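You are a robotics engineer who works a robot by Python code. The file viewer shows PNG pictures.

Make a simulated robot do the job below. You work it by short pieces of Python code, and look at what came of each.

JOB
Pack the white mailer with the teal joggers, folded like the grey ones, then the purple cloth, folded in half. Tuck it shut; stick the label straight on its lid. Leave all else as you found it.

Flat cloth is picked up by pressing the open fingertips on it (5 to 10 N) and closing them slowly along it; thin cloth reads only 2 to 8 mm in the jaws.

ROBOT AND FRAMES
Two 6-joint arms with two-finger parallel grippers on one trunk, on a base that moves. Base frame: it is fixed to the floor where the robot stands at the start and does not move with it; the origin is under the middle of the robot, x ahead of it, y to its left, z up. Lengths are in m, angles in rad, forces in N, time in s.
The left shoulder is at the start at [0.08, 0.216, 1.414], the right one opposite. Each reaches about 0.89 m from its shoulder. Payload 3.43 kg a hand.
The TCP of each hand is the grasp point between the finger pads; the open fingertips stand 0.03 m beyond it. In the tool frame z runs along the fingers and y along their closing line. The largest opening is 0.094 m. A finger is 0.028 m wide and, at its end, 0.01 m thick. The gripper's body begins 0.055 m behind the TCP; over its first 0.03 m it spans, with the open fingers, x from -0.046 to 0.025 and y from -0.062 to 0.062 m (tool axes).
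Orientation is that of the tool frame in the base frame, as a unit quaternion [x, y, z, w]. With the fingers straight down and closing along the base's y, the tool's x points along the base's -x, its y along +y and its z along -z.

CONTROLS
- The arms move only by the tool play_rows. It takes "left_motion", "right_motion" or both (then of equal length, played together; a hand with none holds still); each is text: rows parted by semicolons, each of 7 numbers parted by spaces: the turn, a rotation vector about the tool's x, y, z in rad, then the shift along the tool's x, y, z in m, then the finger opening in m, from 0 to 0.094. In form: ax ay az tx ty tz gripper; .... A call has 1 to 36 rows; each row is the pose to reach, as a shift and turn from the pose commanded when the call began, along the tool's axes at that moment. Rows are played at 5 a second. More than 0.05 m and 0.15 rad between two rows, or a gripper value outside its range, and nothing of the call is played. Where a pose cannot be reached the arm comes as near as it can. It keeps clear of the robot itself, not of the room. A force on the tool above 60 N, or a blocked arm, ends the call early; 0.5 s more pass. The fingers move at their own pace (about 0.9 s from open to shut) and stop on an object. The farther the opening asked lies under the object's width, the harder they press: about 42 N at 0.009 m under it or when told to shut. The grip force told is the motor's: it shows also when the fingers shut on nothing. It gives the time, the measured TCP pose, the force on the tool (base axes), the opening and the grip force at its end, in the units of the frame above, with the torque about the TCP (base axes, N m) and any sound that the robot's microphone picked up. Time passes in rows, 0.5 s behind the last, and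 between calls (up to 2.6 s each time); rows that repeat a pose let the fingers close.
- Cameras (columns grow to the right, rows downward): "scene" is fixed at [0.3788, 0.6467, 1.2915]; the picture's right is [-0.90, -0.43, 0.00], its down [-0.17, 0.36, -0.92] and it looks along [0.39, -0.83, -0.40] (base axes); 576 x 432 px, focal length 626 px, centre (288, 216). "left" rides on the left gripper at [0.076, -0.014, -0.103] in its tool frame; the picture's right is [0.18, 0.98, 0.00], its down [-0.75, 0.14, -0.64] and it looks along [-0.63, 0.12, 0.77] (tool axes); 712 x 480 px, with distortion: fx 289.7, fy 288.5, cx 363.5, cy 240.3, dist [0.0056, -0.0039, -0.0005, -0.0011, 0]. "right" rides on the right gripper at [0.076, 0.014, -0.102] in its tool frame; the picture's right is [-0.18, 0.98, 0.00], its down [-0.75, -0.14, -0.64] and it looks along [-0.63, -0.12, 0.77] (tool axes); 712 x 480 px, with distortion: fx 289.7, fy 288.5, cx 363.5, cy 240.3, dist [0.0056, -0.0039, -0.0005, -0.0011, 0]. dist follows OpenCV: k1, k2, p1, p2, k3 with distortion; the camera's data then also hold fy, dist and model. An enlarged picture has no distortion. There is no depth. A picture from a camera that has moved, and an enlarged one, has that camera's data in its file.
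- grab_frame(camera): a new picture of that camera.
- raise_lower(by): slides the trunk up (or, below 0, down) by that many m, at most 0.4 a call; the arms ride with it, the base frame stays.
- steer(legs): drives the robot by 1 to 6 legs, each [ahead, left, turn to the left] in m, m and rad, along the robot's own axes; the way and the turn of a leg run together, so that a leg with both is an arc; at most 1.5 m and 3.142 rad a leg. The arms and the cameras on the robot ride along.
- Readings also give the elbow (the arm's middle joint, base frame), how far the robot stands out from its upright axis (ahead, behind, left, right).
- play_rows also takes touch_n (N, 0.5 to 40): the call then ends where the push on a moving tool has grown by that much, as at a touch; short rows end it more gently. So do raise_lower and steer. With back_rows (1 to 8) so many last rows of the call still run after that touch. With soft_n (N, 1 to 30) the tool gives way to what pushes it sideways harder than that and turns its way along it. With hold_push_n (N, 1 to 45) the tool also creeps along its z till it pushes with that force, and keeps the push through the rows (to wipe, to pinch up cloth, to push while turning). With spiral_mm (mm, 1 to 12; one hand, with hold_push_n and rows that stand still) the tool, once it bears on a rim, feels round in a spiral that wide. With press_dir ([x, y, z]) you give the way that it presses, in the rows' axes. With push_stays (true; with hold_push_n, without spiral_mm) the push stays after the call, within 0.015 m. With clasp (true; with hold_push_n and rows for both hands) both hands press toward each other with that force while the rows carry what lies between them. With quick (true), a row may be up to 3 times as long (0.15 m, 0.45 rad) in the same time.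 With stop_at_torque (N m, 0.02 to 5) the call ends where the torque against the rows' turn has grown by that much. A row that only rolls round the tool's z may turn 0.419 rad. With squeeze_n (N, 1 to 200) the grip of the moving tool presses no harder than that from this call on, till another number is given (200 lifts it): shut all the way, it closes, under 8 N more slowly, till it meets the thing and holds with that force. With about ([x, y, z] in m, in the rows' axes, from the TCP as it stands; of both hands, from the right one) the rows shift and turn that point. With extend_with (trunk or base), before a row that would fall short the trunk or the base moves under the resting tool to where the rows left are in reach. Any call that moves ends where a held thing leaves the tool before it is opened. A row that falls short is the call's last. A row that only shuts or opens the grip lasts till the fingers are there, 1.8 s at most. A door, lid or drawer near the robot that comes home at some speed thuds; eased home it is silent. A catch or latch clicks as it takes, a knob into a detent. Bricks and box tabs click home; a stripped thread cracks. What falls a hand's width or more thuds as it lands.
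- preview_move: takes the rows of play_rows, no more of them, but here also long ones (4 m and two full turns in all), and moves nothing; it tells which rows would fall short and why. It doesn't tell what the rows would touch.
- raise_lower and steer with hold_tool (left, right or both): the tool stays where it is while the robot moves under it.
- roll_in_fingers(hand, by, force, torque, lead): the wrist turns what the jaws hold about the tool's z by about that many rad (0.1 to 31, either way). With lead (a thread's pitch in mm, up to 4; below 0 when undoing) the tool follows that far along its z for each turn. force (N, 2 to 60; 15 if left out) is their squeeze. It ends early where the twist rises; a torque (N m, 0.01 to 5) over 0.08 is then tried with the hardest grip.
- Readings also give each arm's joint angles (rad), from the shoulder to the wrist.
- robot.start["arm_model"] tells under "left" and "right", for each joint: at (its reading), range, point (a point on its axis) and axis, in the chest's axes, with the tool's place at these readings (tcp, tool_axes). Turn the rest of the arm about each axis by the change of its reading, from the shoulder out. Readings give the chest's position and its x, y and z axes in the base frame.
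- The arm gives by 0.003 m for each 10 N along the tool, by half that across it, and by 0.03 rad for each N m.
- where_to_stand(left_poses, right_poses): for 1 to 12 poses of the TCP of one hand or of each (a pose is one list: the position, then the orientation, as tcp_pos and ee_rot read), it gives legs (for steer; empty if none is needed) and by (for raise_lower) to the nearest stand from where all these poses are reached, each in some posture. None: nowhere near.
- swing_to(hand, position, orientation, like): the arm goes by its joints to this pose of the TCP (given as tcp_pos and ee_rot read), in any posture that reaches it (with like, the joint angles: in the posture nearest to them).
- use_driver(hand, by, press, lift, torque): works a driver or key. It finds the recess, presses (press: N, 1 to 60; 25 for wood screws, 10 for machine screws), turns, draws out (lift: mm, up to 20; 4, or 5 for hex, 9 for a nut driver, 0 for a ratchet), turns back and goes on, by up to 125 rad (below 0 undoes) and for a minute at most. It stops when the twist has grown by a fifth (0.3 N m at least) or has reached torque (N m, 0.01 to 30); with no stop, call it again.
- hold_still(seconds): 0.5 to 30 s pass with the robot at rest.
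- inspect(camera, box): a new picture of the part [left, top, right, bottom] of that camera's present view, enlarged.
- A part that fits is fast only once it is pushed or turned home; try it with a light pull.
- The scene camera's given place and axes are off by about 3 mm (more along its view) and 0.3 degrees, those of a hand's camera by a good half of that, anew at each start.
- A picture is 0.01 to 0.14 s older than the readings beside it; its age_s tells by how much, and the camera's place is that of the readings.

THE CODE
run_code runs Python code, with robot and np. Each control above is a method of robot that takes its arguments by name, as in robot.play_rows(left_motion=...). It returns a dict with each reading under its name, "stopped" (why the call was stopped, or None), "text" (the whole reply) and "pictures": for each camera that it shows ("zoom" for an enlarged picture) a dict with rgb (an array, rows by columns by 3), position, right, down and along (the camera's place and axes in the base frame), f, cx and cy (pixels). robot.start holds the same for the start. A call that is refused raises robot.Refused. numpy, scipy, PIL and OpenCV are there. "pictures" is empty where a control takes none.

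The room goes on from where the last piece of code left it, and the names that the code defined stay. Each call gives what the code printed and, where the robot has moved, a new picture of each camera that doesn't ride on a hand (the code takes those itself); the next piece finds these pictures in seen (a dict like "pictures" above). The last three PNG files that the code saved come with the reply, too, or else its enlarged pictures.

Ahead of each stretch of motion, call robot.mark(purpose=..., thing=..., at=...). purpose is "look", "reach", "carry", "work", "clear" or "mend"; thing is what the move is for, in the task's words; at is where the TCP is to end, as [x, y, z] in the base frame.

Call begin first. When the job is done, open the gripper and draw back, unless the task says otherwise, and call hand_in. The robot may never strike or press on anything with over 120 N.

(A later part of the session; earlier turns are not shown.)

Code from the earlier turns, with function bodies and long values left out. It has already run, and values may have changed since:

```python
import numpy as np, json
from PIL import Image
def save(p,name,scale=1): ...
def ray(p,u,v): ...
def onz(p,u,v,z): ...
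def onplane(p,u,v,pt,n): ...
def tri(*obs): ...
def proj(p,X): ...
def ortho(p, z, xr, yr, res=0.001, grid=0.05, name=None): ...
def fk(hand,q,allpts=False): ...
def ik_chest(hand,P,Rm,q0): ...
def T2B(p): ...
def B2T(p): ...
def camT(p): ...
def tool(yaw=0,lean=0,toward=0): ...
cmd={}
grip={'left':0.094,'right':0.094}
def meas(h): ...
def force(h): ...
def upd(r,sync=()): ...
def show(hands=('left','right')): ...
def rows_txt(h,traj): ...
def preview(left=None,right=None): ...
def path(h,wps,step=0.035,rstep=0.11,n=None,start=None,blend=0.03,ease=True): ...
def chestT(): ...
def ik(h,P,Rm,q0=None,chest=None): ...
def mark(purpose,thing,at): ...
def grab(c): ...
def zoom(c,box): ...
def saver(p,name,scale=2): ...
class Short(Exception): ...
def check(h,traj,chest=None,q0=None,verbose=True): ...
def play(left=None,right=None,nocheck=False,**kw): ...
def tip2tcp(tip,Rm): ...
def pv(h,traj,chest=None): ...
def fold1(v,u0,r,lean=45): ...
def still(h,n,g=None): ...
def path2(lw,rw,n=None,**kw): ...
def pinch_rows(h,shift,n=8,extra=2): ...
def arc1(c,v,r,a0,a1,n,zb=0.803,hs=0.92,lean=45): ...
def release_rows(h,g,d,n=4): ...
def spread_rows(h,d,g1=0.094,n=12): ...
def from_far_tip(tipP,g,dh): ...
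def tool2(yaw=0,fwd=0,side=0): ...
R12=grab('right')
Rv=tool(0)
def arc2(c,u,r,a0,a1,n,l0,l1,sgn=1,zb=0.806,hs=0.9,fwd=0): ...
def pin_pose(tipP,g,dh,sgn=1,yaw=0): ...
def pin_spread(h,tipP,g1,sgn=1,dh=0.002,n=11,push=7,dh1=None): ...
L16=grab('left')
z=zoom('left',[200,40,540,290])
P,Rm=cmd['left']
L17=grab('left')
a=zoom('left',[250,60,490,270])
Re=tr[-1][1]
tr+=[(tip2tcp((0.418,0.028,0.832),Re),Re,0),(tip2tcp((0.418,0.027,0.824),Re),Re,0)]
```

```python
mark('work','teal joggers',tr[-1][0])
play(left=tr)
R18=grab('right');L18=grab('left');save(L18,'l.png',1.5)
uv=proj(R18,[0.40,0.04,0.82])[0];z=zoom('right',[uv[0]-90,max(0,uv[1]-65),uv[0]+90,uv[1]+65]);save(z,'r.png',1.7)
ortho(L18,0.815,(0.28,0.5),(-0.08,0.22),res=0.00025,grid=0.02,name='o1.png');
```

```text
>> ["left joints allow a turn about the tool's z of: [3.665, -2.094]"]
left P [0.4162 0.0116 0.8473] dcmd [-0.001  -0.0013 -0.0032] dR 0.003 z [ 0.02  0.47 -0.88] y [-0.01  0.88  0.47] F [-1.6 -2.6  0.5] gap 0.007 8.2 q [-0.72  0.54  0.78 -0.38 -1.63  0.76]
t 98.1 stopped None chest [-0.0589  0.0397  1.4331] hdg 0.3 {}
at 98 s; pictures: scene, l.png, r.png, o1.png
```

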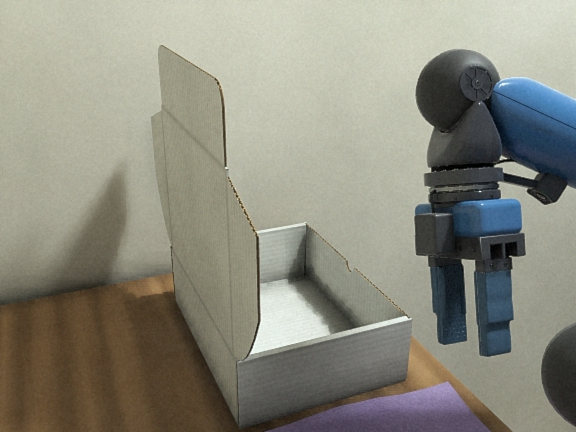

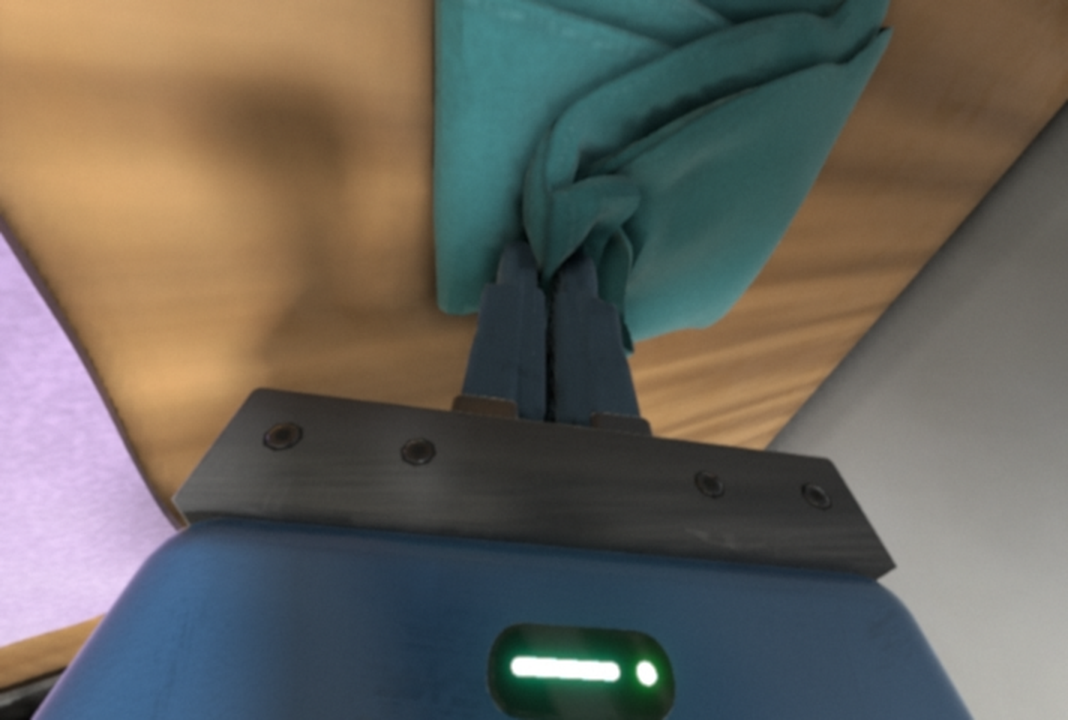

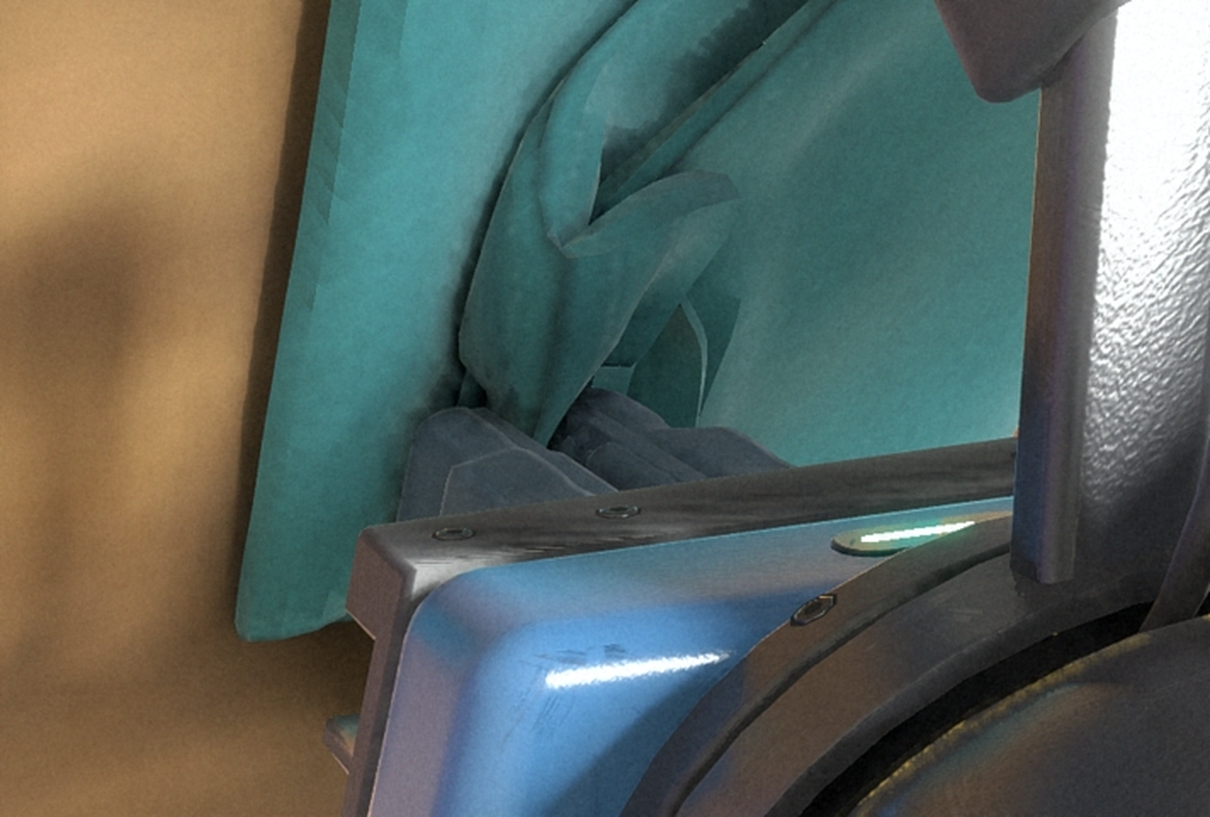

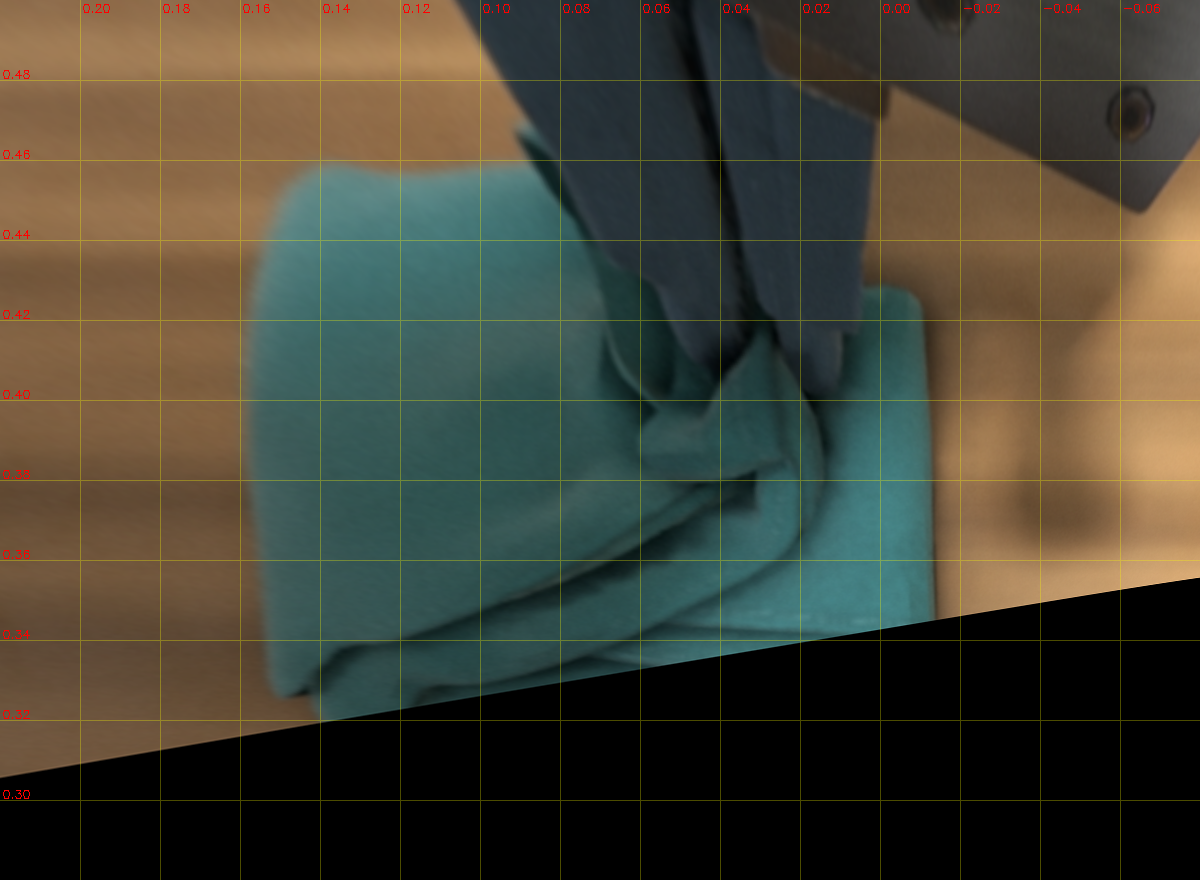

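```python
mark('clear','teal joggers',(0.41,0.09,0.875))
cmd['left']=meas('left');grip['left']=0.007
tr=release_rows('left',0.035,Re[:,1],n=3)
Rq=tool2(0,0,-8)
tr+=path('left',[(tr[-1][0]+[0,-0.018,0.018],Re,0.035),((0.415,0.03,0.90),tool2(0,0,15),0.02),((0.41,0.095,0.885),Rq,0.004)],start=tr[-1],step=0.022,blend=0.01)
play(left=tr)
R19=grab('right');L19=grab('left');z=zoom('left',[200,0,540,270]);save(z,'l.png',2)
uv=proj(R19,[0.41,0.05,0.82])[0];z=zoom('right',[uv[0]-80,max(0,uv[1]-60),uv[0]+80,uv[1]+60]);save(z,'r.png',1.5)
ortho(L19,0.818,(0.3,0.5),(-0.04,0.18),res=0.0002,grid=0.02,name='o1.png');
```

```text
>> ["left joints allow a turn about the tool's z of: [3.316, -2.618]"]
left P [0.4103 0.0948 0.8849] dcmd [ 0.0003 -0.0002 -0.0001] dR 0.002 z [ 0.   -0.14 -0.99] y [ 0.    0.99 -0.14] F [ 0.5 -0.7 -0.5] gap 0.0032 0.0 q [-0.33  0.15  1.56  0.13 -1.66  0.34]
t 101.1 stopped None chest [-0.0587  0.0399  1.4331] hdg 0.3 {}
at 101 s; pictures: scene, l.png, r.png, o1.png
```

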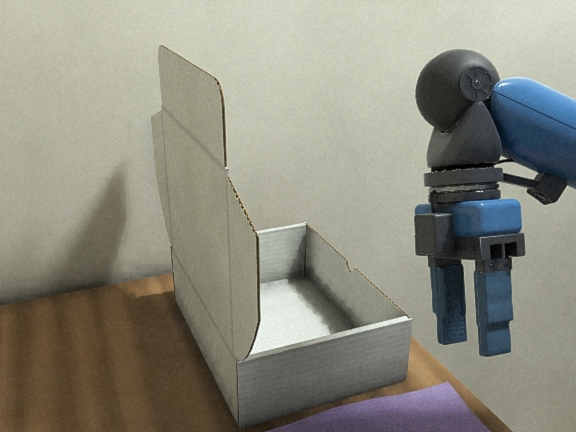

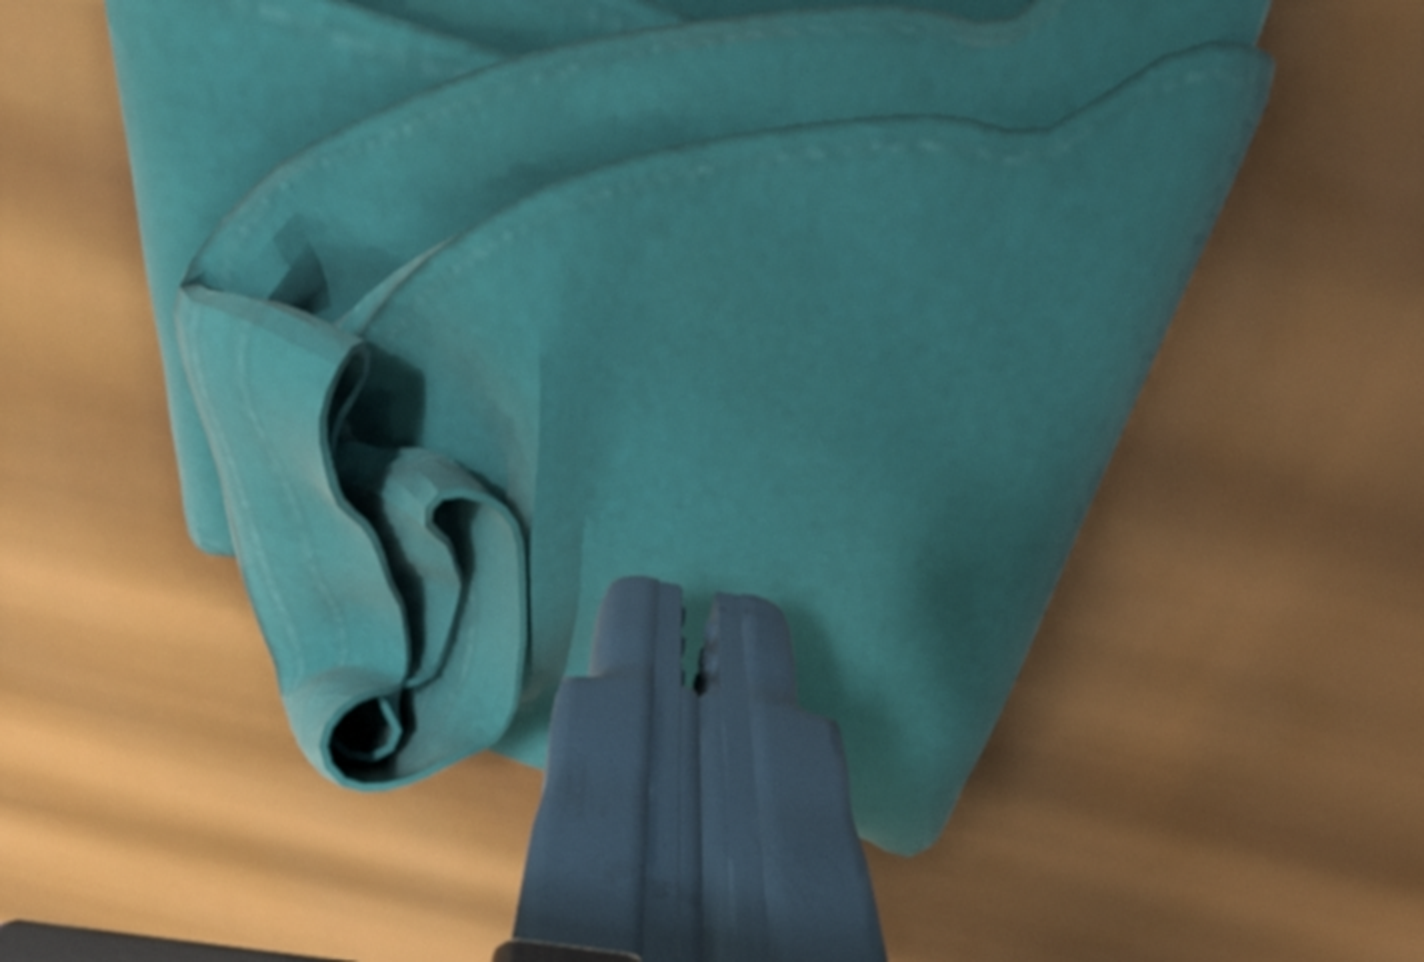

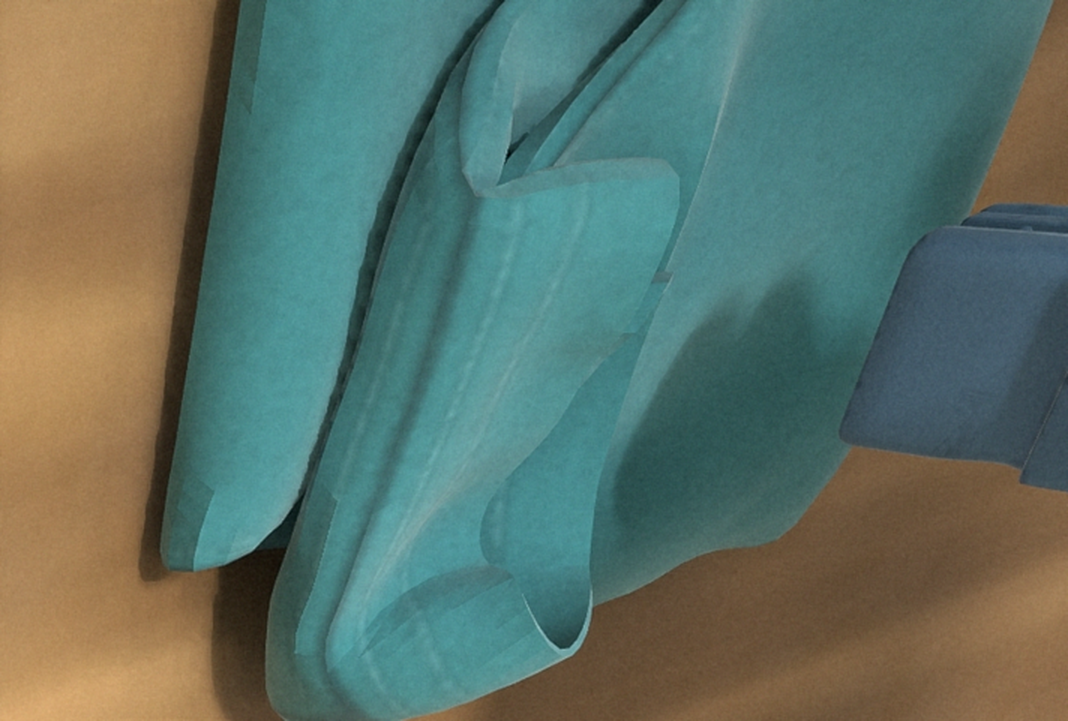

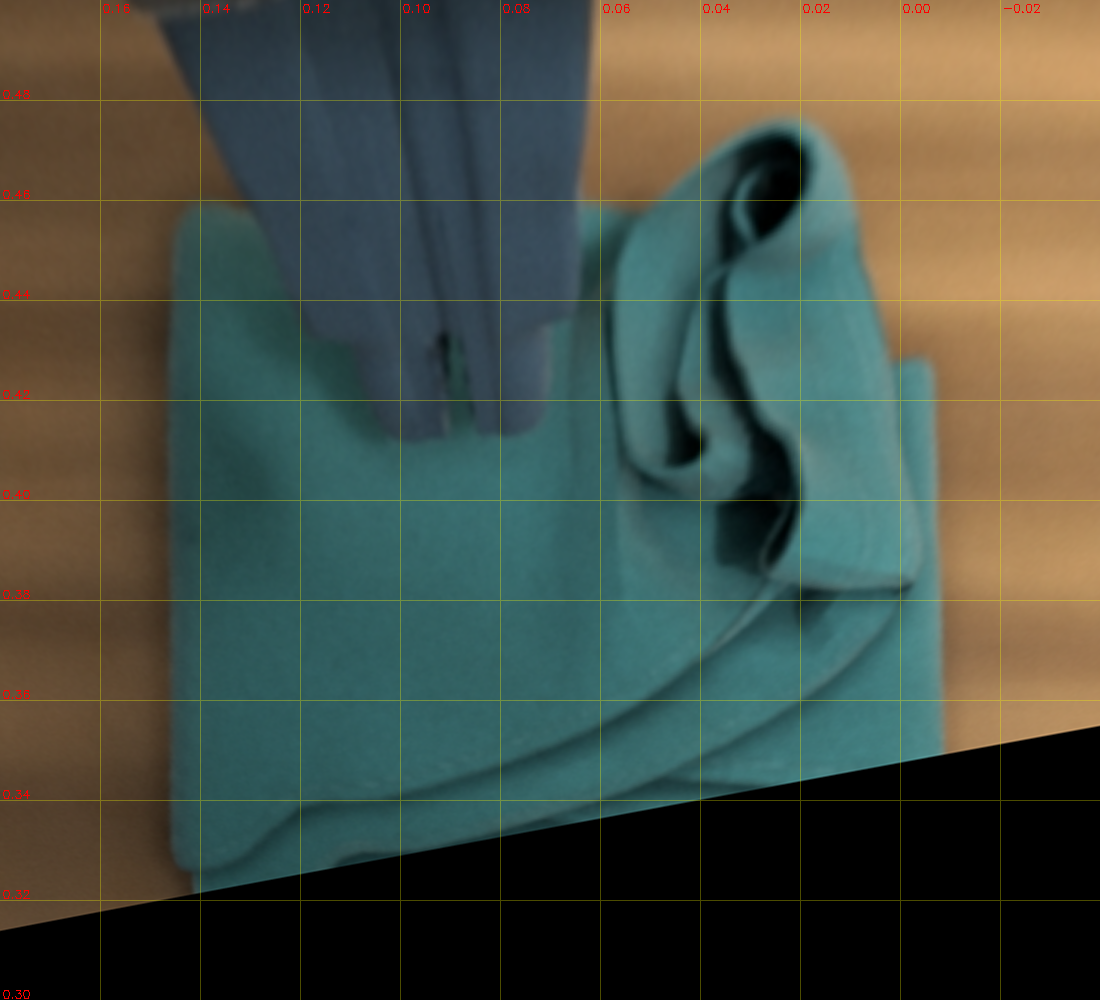

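```python
mark('work','teal joggers',(0.42,0.032,0.845))
play(left=path('left',[pin_pose((0.42,0.088,0.835),0.004,0.002,-1)],step=0.015),quiet=True)
pin_spread('left',(0.42,0.084,0.819),0.094,sgn=-1,dh1=0.0012)
R20=grab('right');L20=grab('left');z=zoom('left',[190,20,540,290]);save(z,'l.png',2)
uv=proj(R20,[0.41,0.02,0.82])[0];z=zoom('right',[uv[0]-80,max(0,uv[1]-60),uv[0]+80,uv[1]+60]);save(z,'r.png',1.5)
ortho(L20,0.815,(0.3,0.5),(-0.06,0.18),res=0.0002,grid=0.02,name='o1.png');
```

```text
>> ['left_mean force: [-0.28, -0.76, 2.16]', 'right_mean force: [1.6, 0.5, 1.14]', "left joints allow a turn about the tool's z of: [3.316, -2.618]"]
left P [0.4196 0.0803 0.8406] dcmd [0. 0. 0.] dR 0.000 z [ 0.   -0.14 -0.99] y [ 0.    0.99 -0.14] F [-0.8  1.2  7.2] gap 0.0032 0.3 q [-0.36  0.2   1.35  0.13 -1.51  0.35]
t 104.8 stopped None chest [-0.0595  0.0401  1.4331] hdg 0.3 {}
tip [0.4197 0.0831 0.8099]
>> ["left joints allow a turn about the tool's z of: [3.491, -2.443]"]
left P [0.4202 0.0311 0.8403] dcmd [ 0.0005 -0.0004 -0.0002] dR 0.003 z [-0.   -0.01 -1.  ] y [-0.    1.   -0.01] F [1.2 0.4 4.2] gap 0.094 0.1 q [-0.51  0.3   1.22  0.01 -1.52  0.51]
t 107.8 stopped None chest [-0.0592  0.0401  1.4331] hdg 0.3 {}
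at 108 s; pictures: scene, l.png, r.png, o1.png
```

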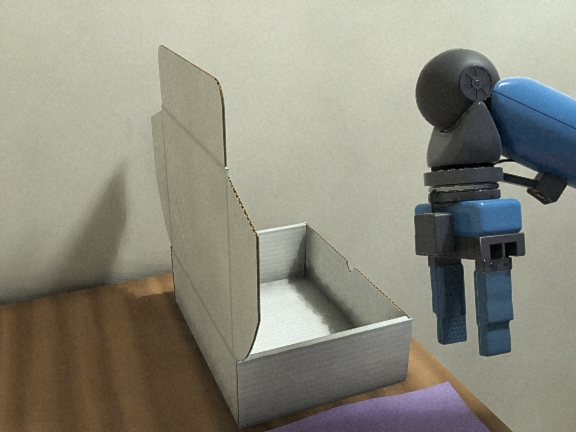

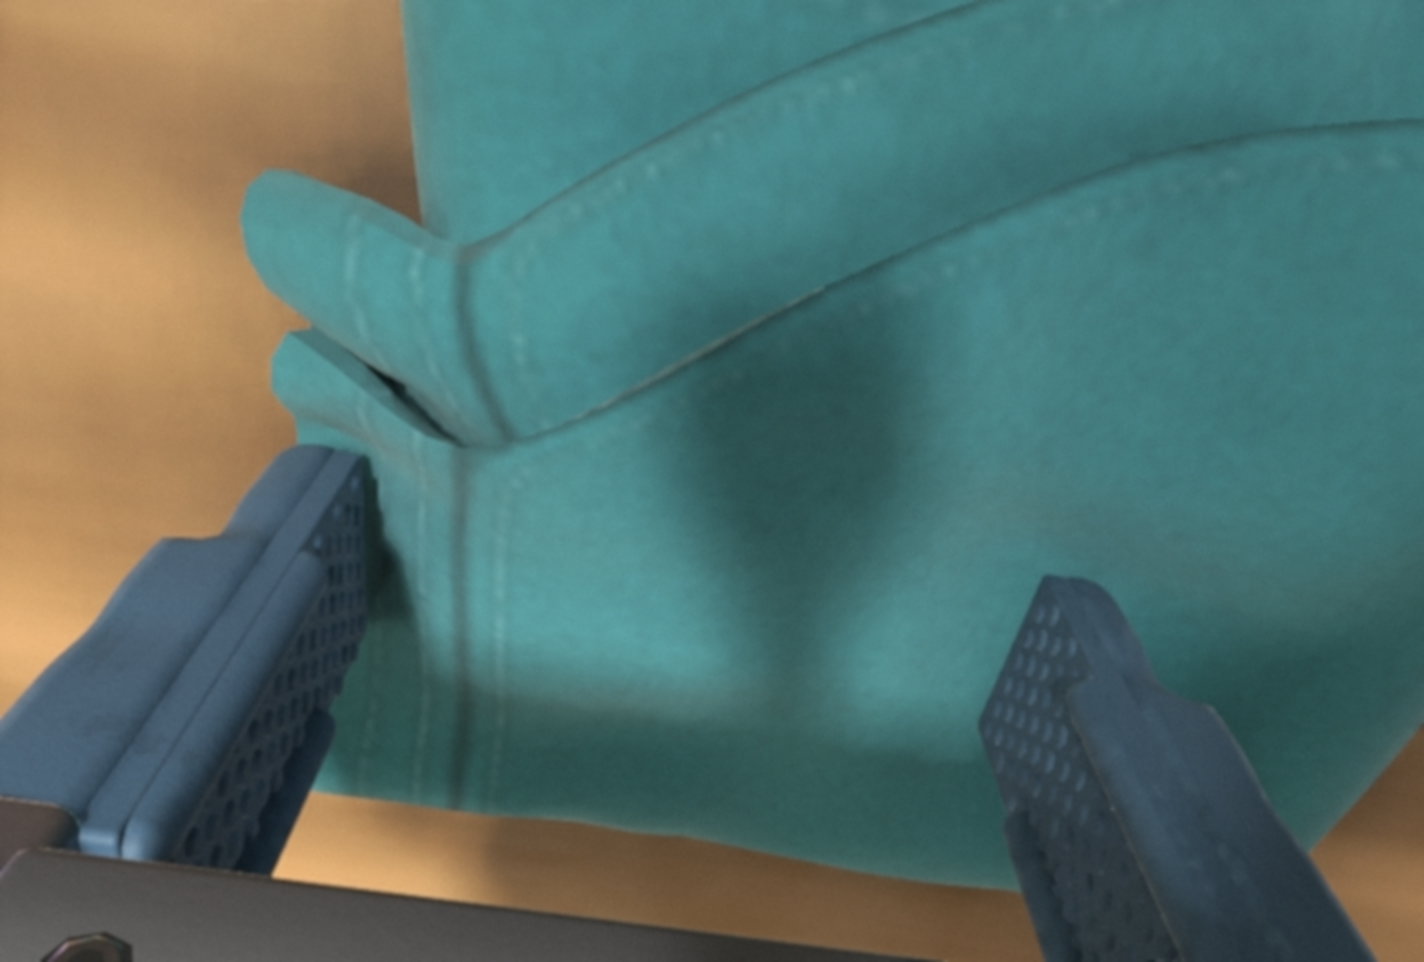

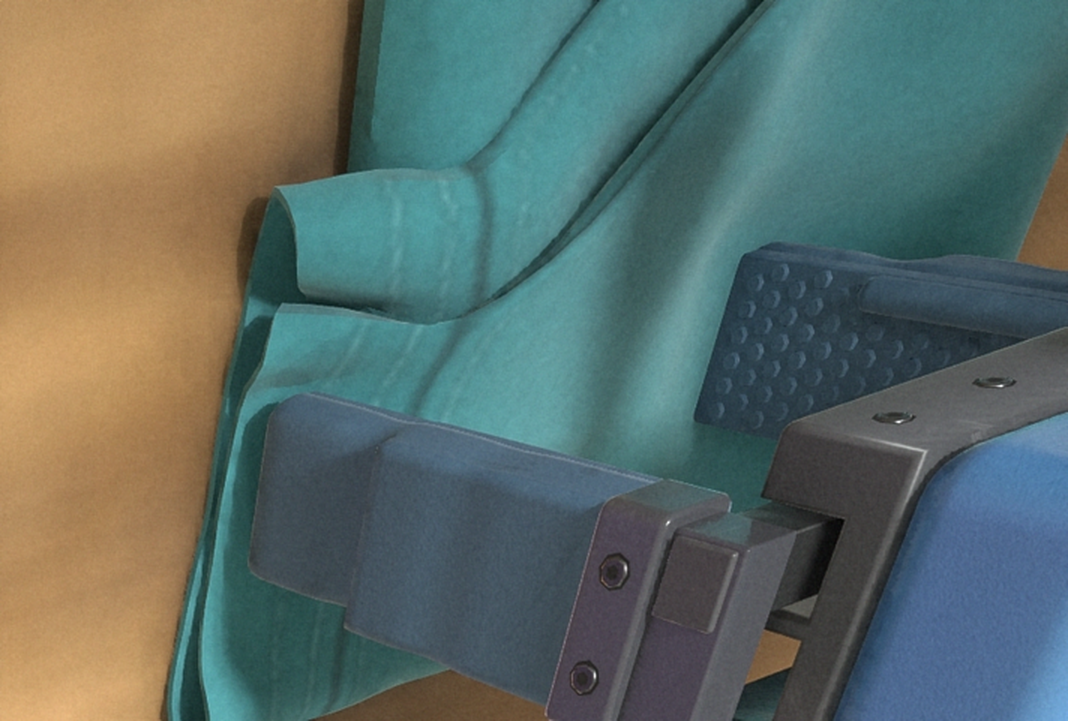

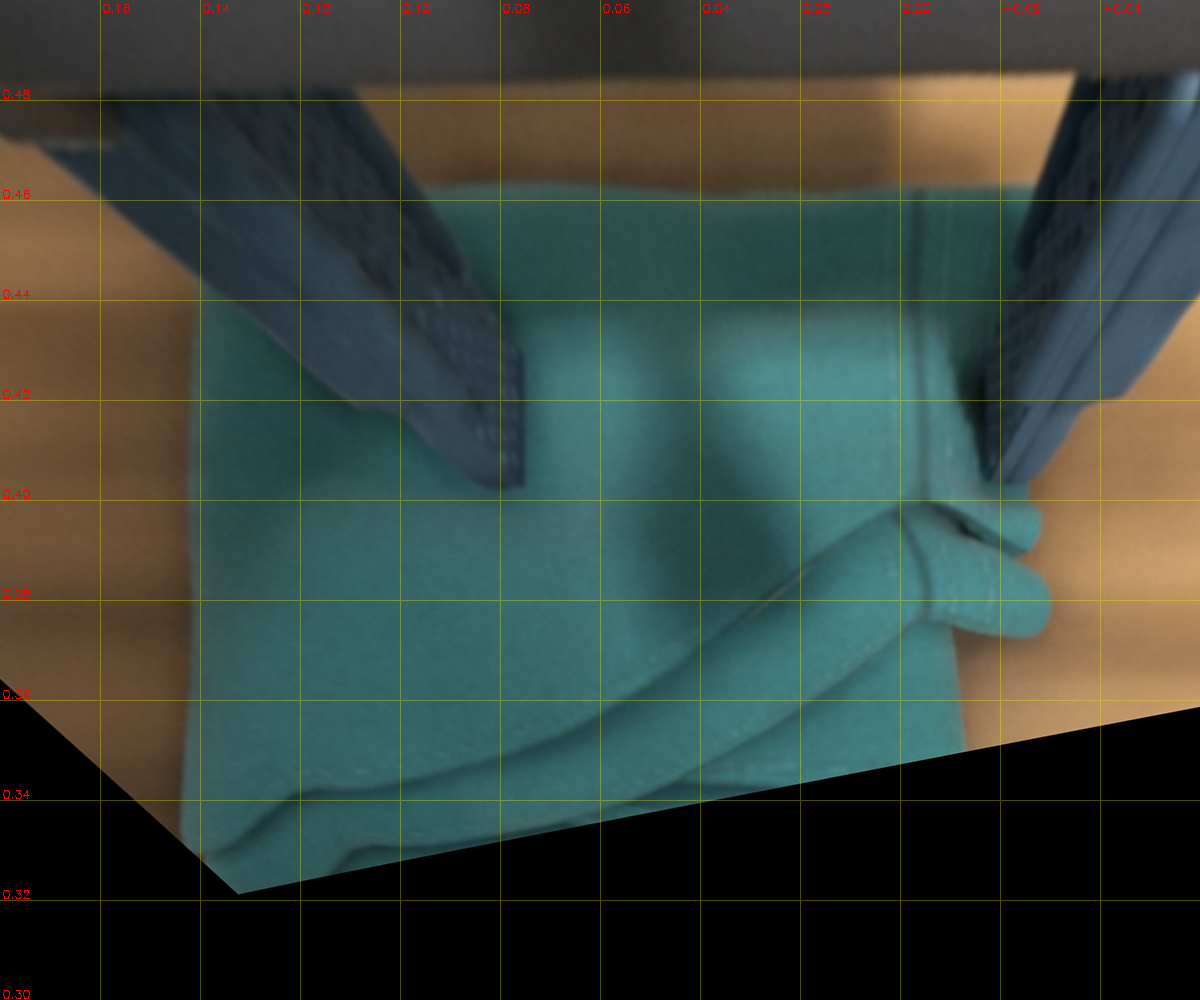

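```python
SA=zoom('scene',[130,30,330,180]);SB=zoom('scene',[130,150,330,300]);SC=zoom('scene',[215,210,425,432])
save(SA,'a.png',2);save(SB,'b.png',2);save(SC,'c.png',2)
```

```text
at 108 s; pictures: a.png, b.png, c.png
```

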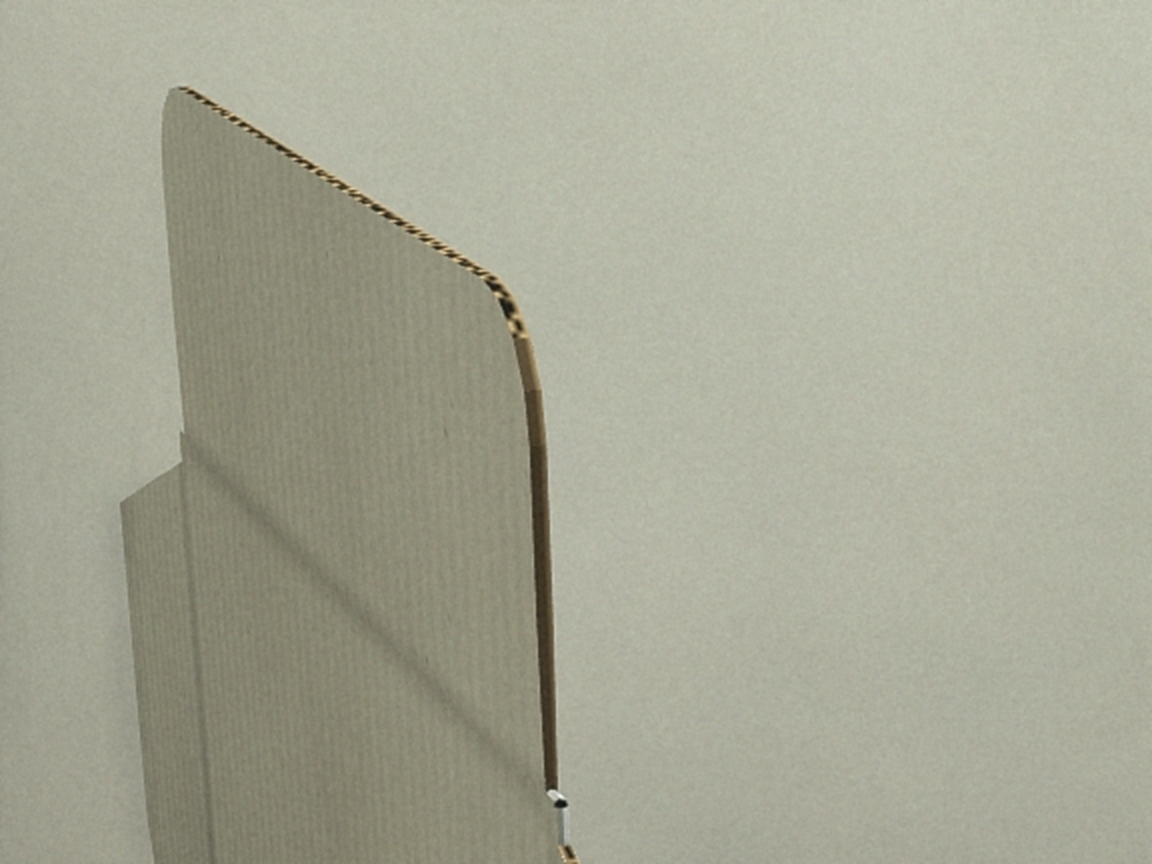

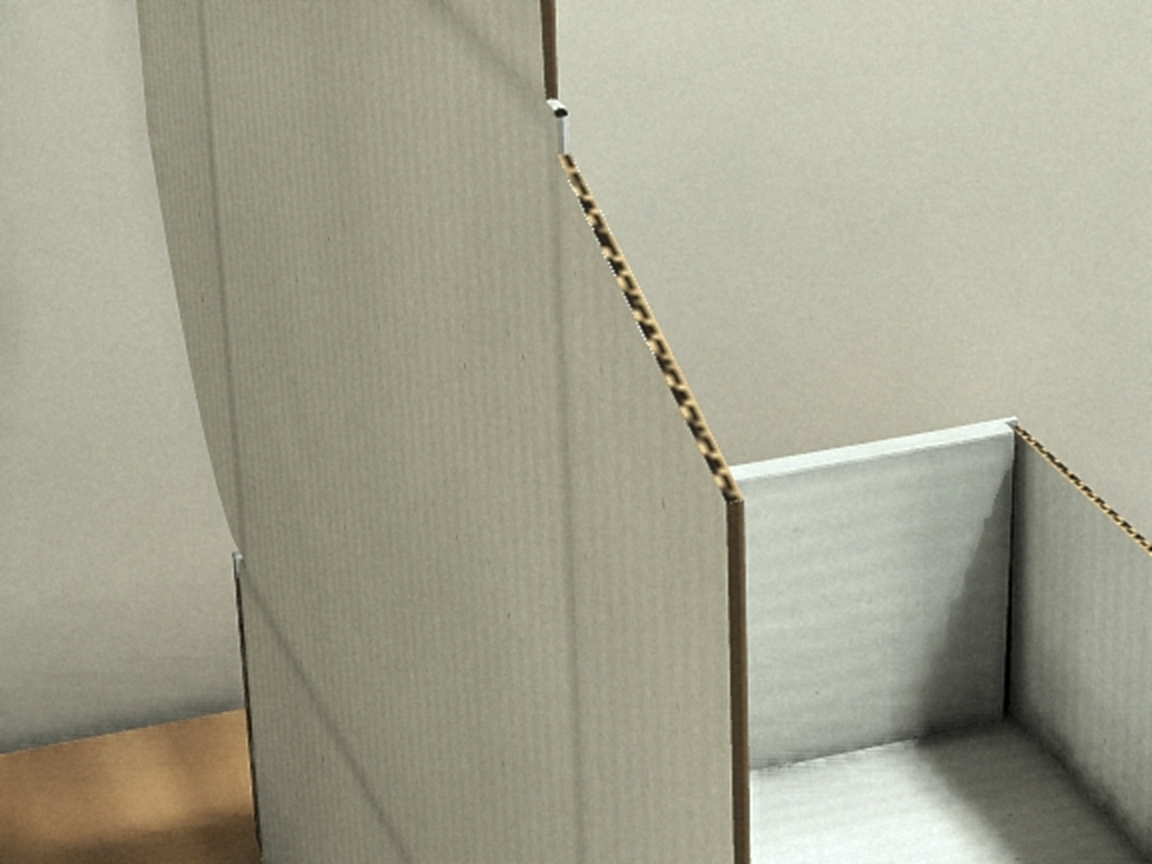

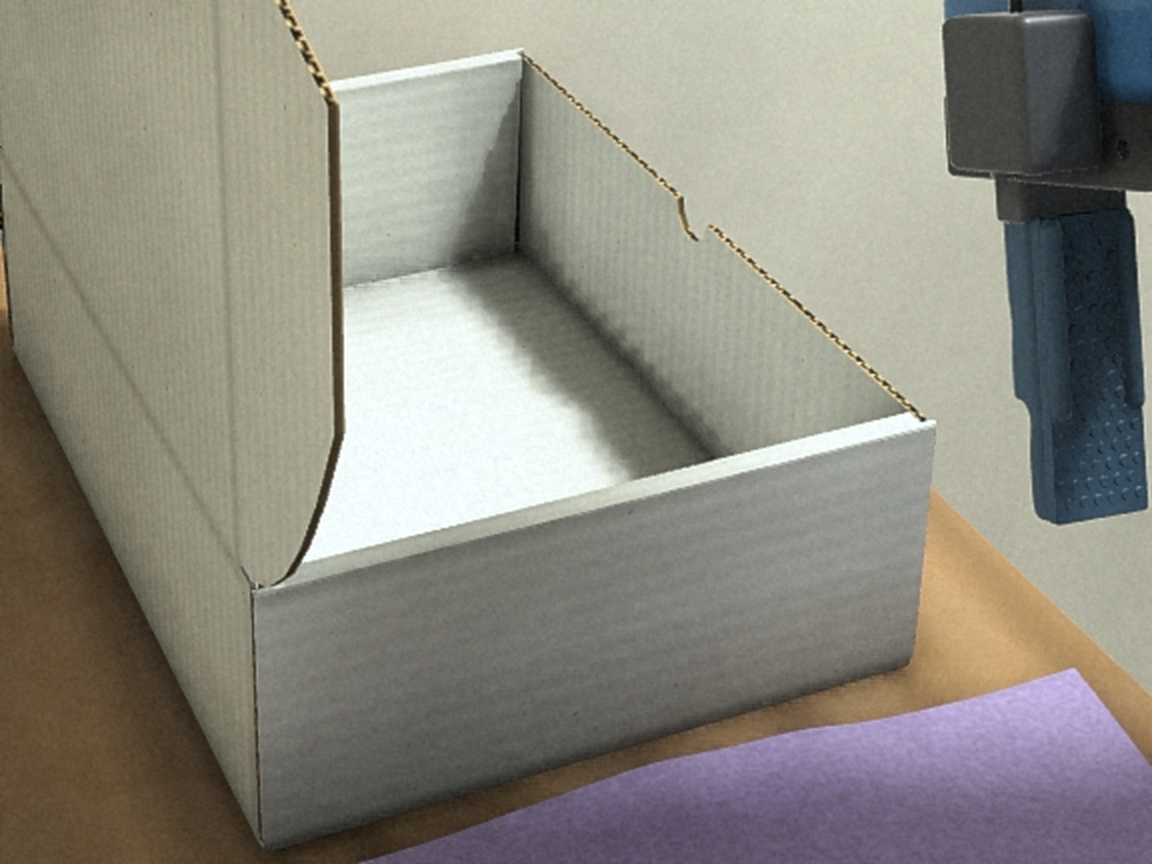

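```python
print('BL bottom',onz(SC,265/2,849/2,0.8),'FL bottom',onz(SC,909/2,665/2,0.8),'BR bottom',onz(SC,13/2,352/2,0.8))
print('FL top',tri((SC,935/2,425/2),(R12,62/1.5,258/1.5)),tri((SC,909/2,665/2),(R12,135/1.5,177/1.5)))
for z in(0.885,0.888,0.89):
    print(z,'BL top',onz(SC,255/2,590/2,z),'FL top',onz(SC,935/2,425/2,z),'FL in',onz(SC,908/2,411/2,z),'FR top',onz(SC,523/2,49/2,z),'FR in',onz(SC,520/2,58/2,z),'notch',onz(SC,680/2,197/2,z),onz(SC,712/2,227/2,z))
print('inner FR bottom',onz(SC,517/2,253/2,0.803))
for nm,p,uv in[('hinge L',SC,(248,578)),('hinge R',SB,(243,585)),('wingL root top',SB,(562,155)),('wingL tip top',SB,(728,500)),('wingL tip low',SC,(334,437)),('wingL low',SC,(288,572)),('wingL crease',SC,(222,120)),('wingR root top',SA,(183,462)),('wingR tip top',SA,(121,503)),('wingR tip low',SB,(149,130)),('wingR crease',SB,(228,400)),('tuck crease L',SA,(547,790)),('tuck crease R',SA,(182,440)),('tuck top L',SA,(485,281)),('tuck top R',SA,(178,88)),('tuck side L',SA,(531,445)),('tuck side R',SA,(162,140))]:
    print(nm,onplane(p,uv[0]/2,uv[1]/2,(0.5745,0,0),(1,0,0)))
```

```text
BL bottom [ 0.5728 -0.3694  0.8   ] FL bottom [ 0.3589 -0.3684  0.8   ] BR bottom [ 0.5751 -0.6647  0.8   ]
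FL top (array([ 0.3579, -0.3706,  0.8892]), [0.0021, 0.0021]) (array([ 0.3591, -0.3712,  0.7996]), [0.0021, 0.0021])
0.885 BL top [ 0.571  -0.3751  0.885 ] FL top [ 0.3542 -0.373   0.885 ] FL in [ 0.3575 -0.3829  0.885 ] FR top [ 0.3539 -0.6773  0.885 ] FR in [ 0.3588 -0.6696  0.885 ] notch [ 0.3558 -0.536   0.885 ] [ 0.356  -0.5114  0.885 ]
0.888 BL top [ 0.5722 -0.3713  0.888 ] FL top [ 0.357  -0.3692  0.888 ] FL in [ 0.3602 -0.379   0.888 ] FR top [ 0.3567 -0.6712  0.888 ] FR in [ 0.3615 -0.6635  0.888 ] notch [ 0.3585 -0.531   0.888 ] [ 0.3588 -0.5065  0.888 ]
0.89 BL top [ 0.573  -0.3687  0.89  ] FL top [ 0.3588 -0.3666  0.89  ] FL in [ 0.3621 -0.3763  0.89  ] FR top [ 0.3586 -0.6671  0.89  ] FR in [ 0.3634 -0.6595  0.89  ] notch [ 0.3604 -0.5276  0.89  ] [ 0.3607 -0.5033  0.89  ]
inner FR bottom [ 0.3651 -0.6563  0.803 ]
hinge L [ 0.5745 -0.3697  0.8937]
hinge R [ 0.5745 -0.6612  0.8838]
wingL root top [ 0.5745 -0.3724  1.0948]
wingL tip top [ 0.5745 -0.2968  1.0666]
wingL tip low [ 0.5745 -0.298   0.9814]
wingL low [ 0.5745 -0.3351  0.9189]
wingL crease [ 0.5745 -0.3761  1.0276]
wingR root top [ 0.5745 -0.6531  1.0936]
wingR tip top [ 0.5745 -0.735   1.0646]
wingR tip low [ 0.5745 -0.7354  0.9807]
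wingR crease [ 0.5745 -0.6609  0.9347]
tuck crease L [ 0.5745 -0.3794  1.1021]
tuck crease R [ 0.5745 -0.6522  1.0988]
tuck top L [ 0.5745 -0.4014  1.1798]
tuck top R [ 0.5745 -0.6261  1.1797]
tuck side L [ 0.5745 -0.3801  1.1583]
tuck side R [ 0.5745 -0.6474  1.1659]
at 108 s; pictures: none, as the robot has not moved
```

```python
mark('reach','teal joggers',(0.392,0.062,0.84))
cmd['left']=meas('left');P,Rm=cmd['left'];cmd['right']=meas('right')
mv=path2([(P+[0,0,0.04],Rv,0.094),((0.40,0.15,0.92),tool2(0,2,-12),0.094),((0.385,0.235,0.92),tool2(0,2,-18),0.094)],
         [((0.39,-0.17,0.96),tool2(0,4,14),0.06),((0.392,0.03,0.90),Rv,0.075),((0.392,0.062,0.872),Rv,0.075)],blend=0.02)
print([round(a[0][1]-b[0][1],3) for a,b in zip(mv['left'],mv['right'])])
check('left',mv['left']);check('right',mv['right']);print(pv('left',mv['left']),pv('right',mv['right']))
```

```text
[np.float64(0.26), np.float64(0.233), np.float64(0.216), np.float64(0.208), np.float64(0.201), np.float64(0.193), np.float64(0.185), np.float64(0.179), np.float64(0.173), np.float64(0.173), np.float64(0.173)]
left n 11 err 0.0000 margins [1.36 1.17 0.76 2.54 0.19 2.49] maxdq 0.11 elbow [0.06 0.19 1.07] [0.14 0.26 1.1 ]
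right n 11 err 0.0000 margins [1.3  1.18 0.64 2.45 0.01 2.43] maxdq 0.12 elbow [ 0.07 -0.2   1.07] [ 0.12 -0.11  1.09]
every row is in reach right hand would fall short: row 7, 8, 9, 10, 11 (row 7: the arm would meet the other arm; short by 0.016 m and 0.017 rad; no clear posture reaches the last pose from here; it does with the base 0.071 m ahead and 0.071 to the left; with extend_with the robot looks for a place from which the rows are in reach)
at 108 s; pictures: scene
```

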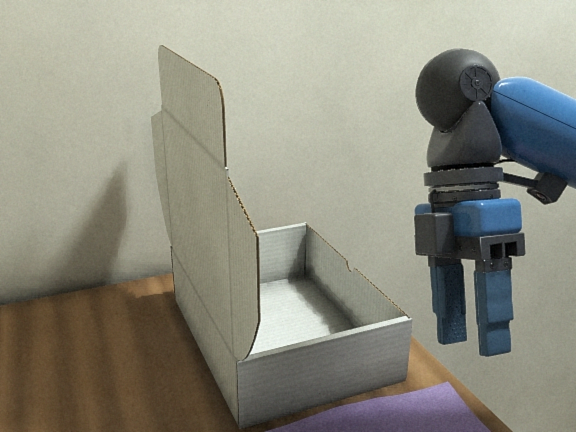

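```python
preview(**mv)
play(**mv)
R21=grab('right');L21=grab('left');save(L21,'l.png',1.5);save(R21,'r.png',1.5)
a=ortho(L21,0.813,(0.28,0.5),(-0.08,0.2),res=0.0004,grid=0.02);b=ortho(R21,0.813,(0.28,0.5),(-0.08,0.2),res=0.0004,grid=0.02)
Image.fromarray(np.hstack([a,b])).save('o1.png')
```

```text
every row is in reach
>> ["left joints allow a turn about the tool's z of: [2.967, -2.967]", "right joints allow a turn about the tool's z of: [2.443, -3.491]"]
left P [0.3851 0.2352 0.9176] dcmd [ 0.0001  0.0002 -0.0024] dR 0.003 z [ 0.03 -0.31 -0.95] y [ 0.01  0.95 -0.31] F [0.7 0.5 0.7] gap 0.094 0.0 q [ 0.12  0.02  1.8   0.33 -1.81 -0.05]
right P [0.3922 0.0618 0.8723] dcmd [ 0.0002 -0.0002  0.0003] dR 0.010 z [-0.01  0.   -1.  ] y [0. 1. 0.] F [ 1.1 -1.  -0.4] gap 0.0752 0.0 q [-0.56  0.24  1.41  0.01 -1.66  0.57]
t 111.0 stopped None chest [-0.0588  0.04    1.4331] hdg 0.3 {}
at 111 s; pictures: scene, l.png, r.png, o1.png
```

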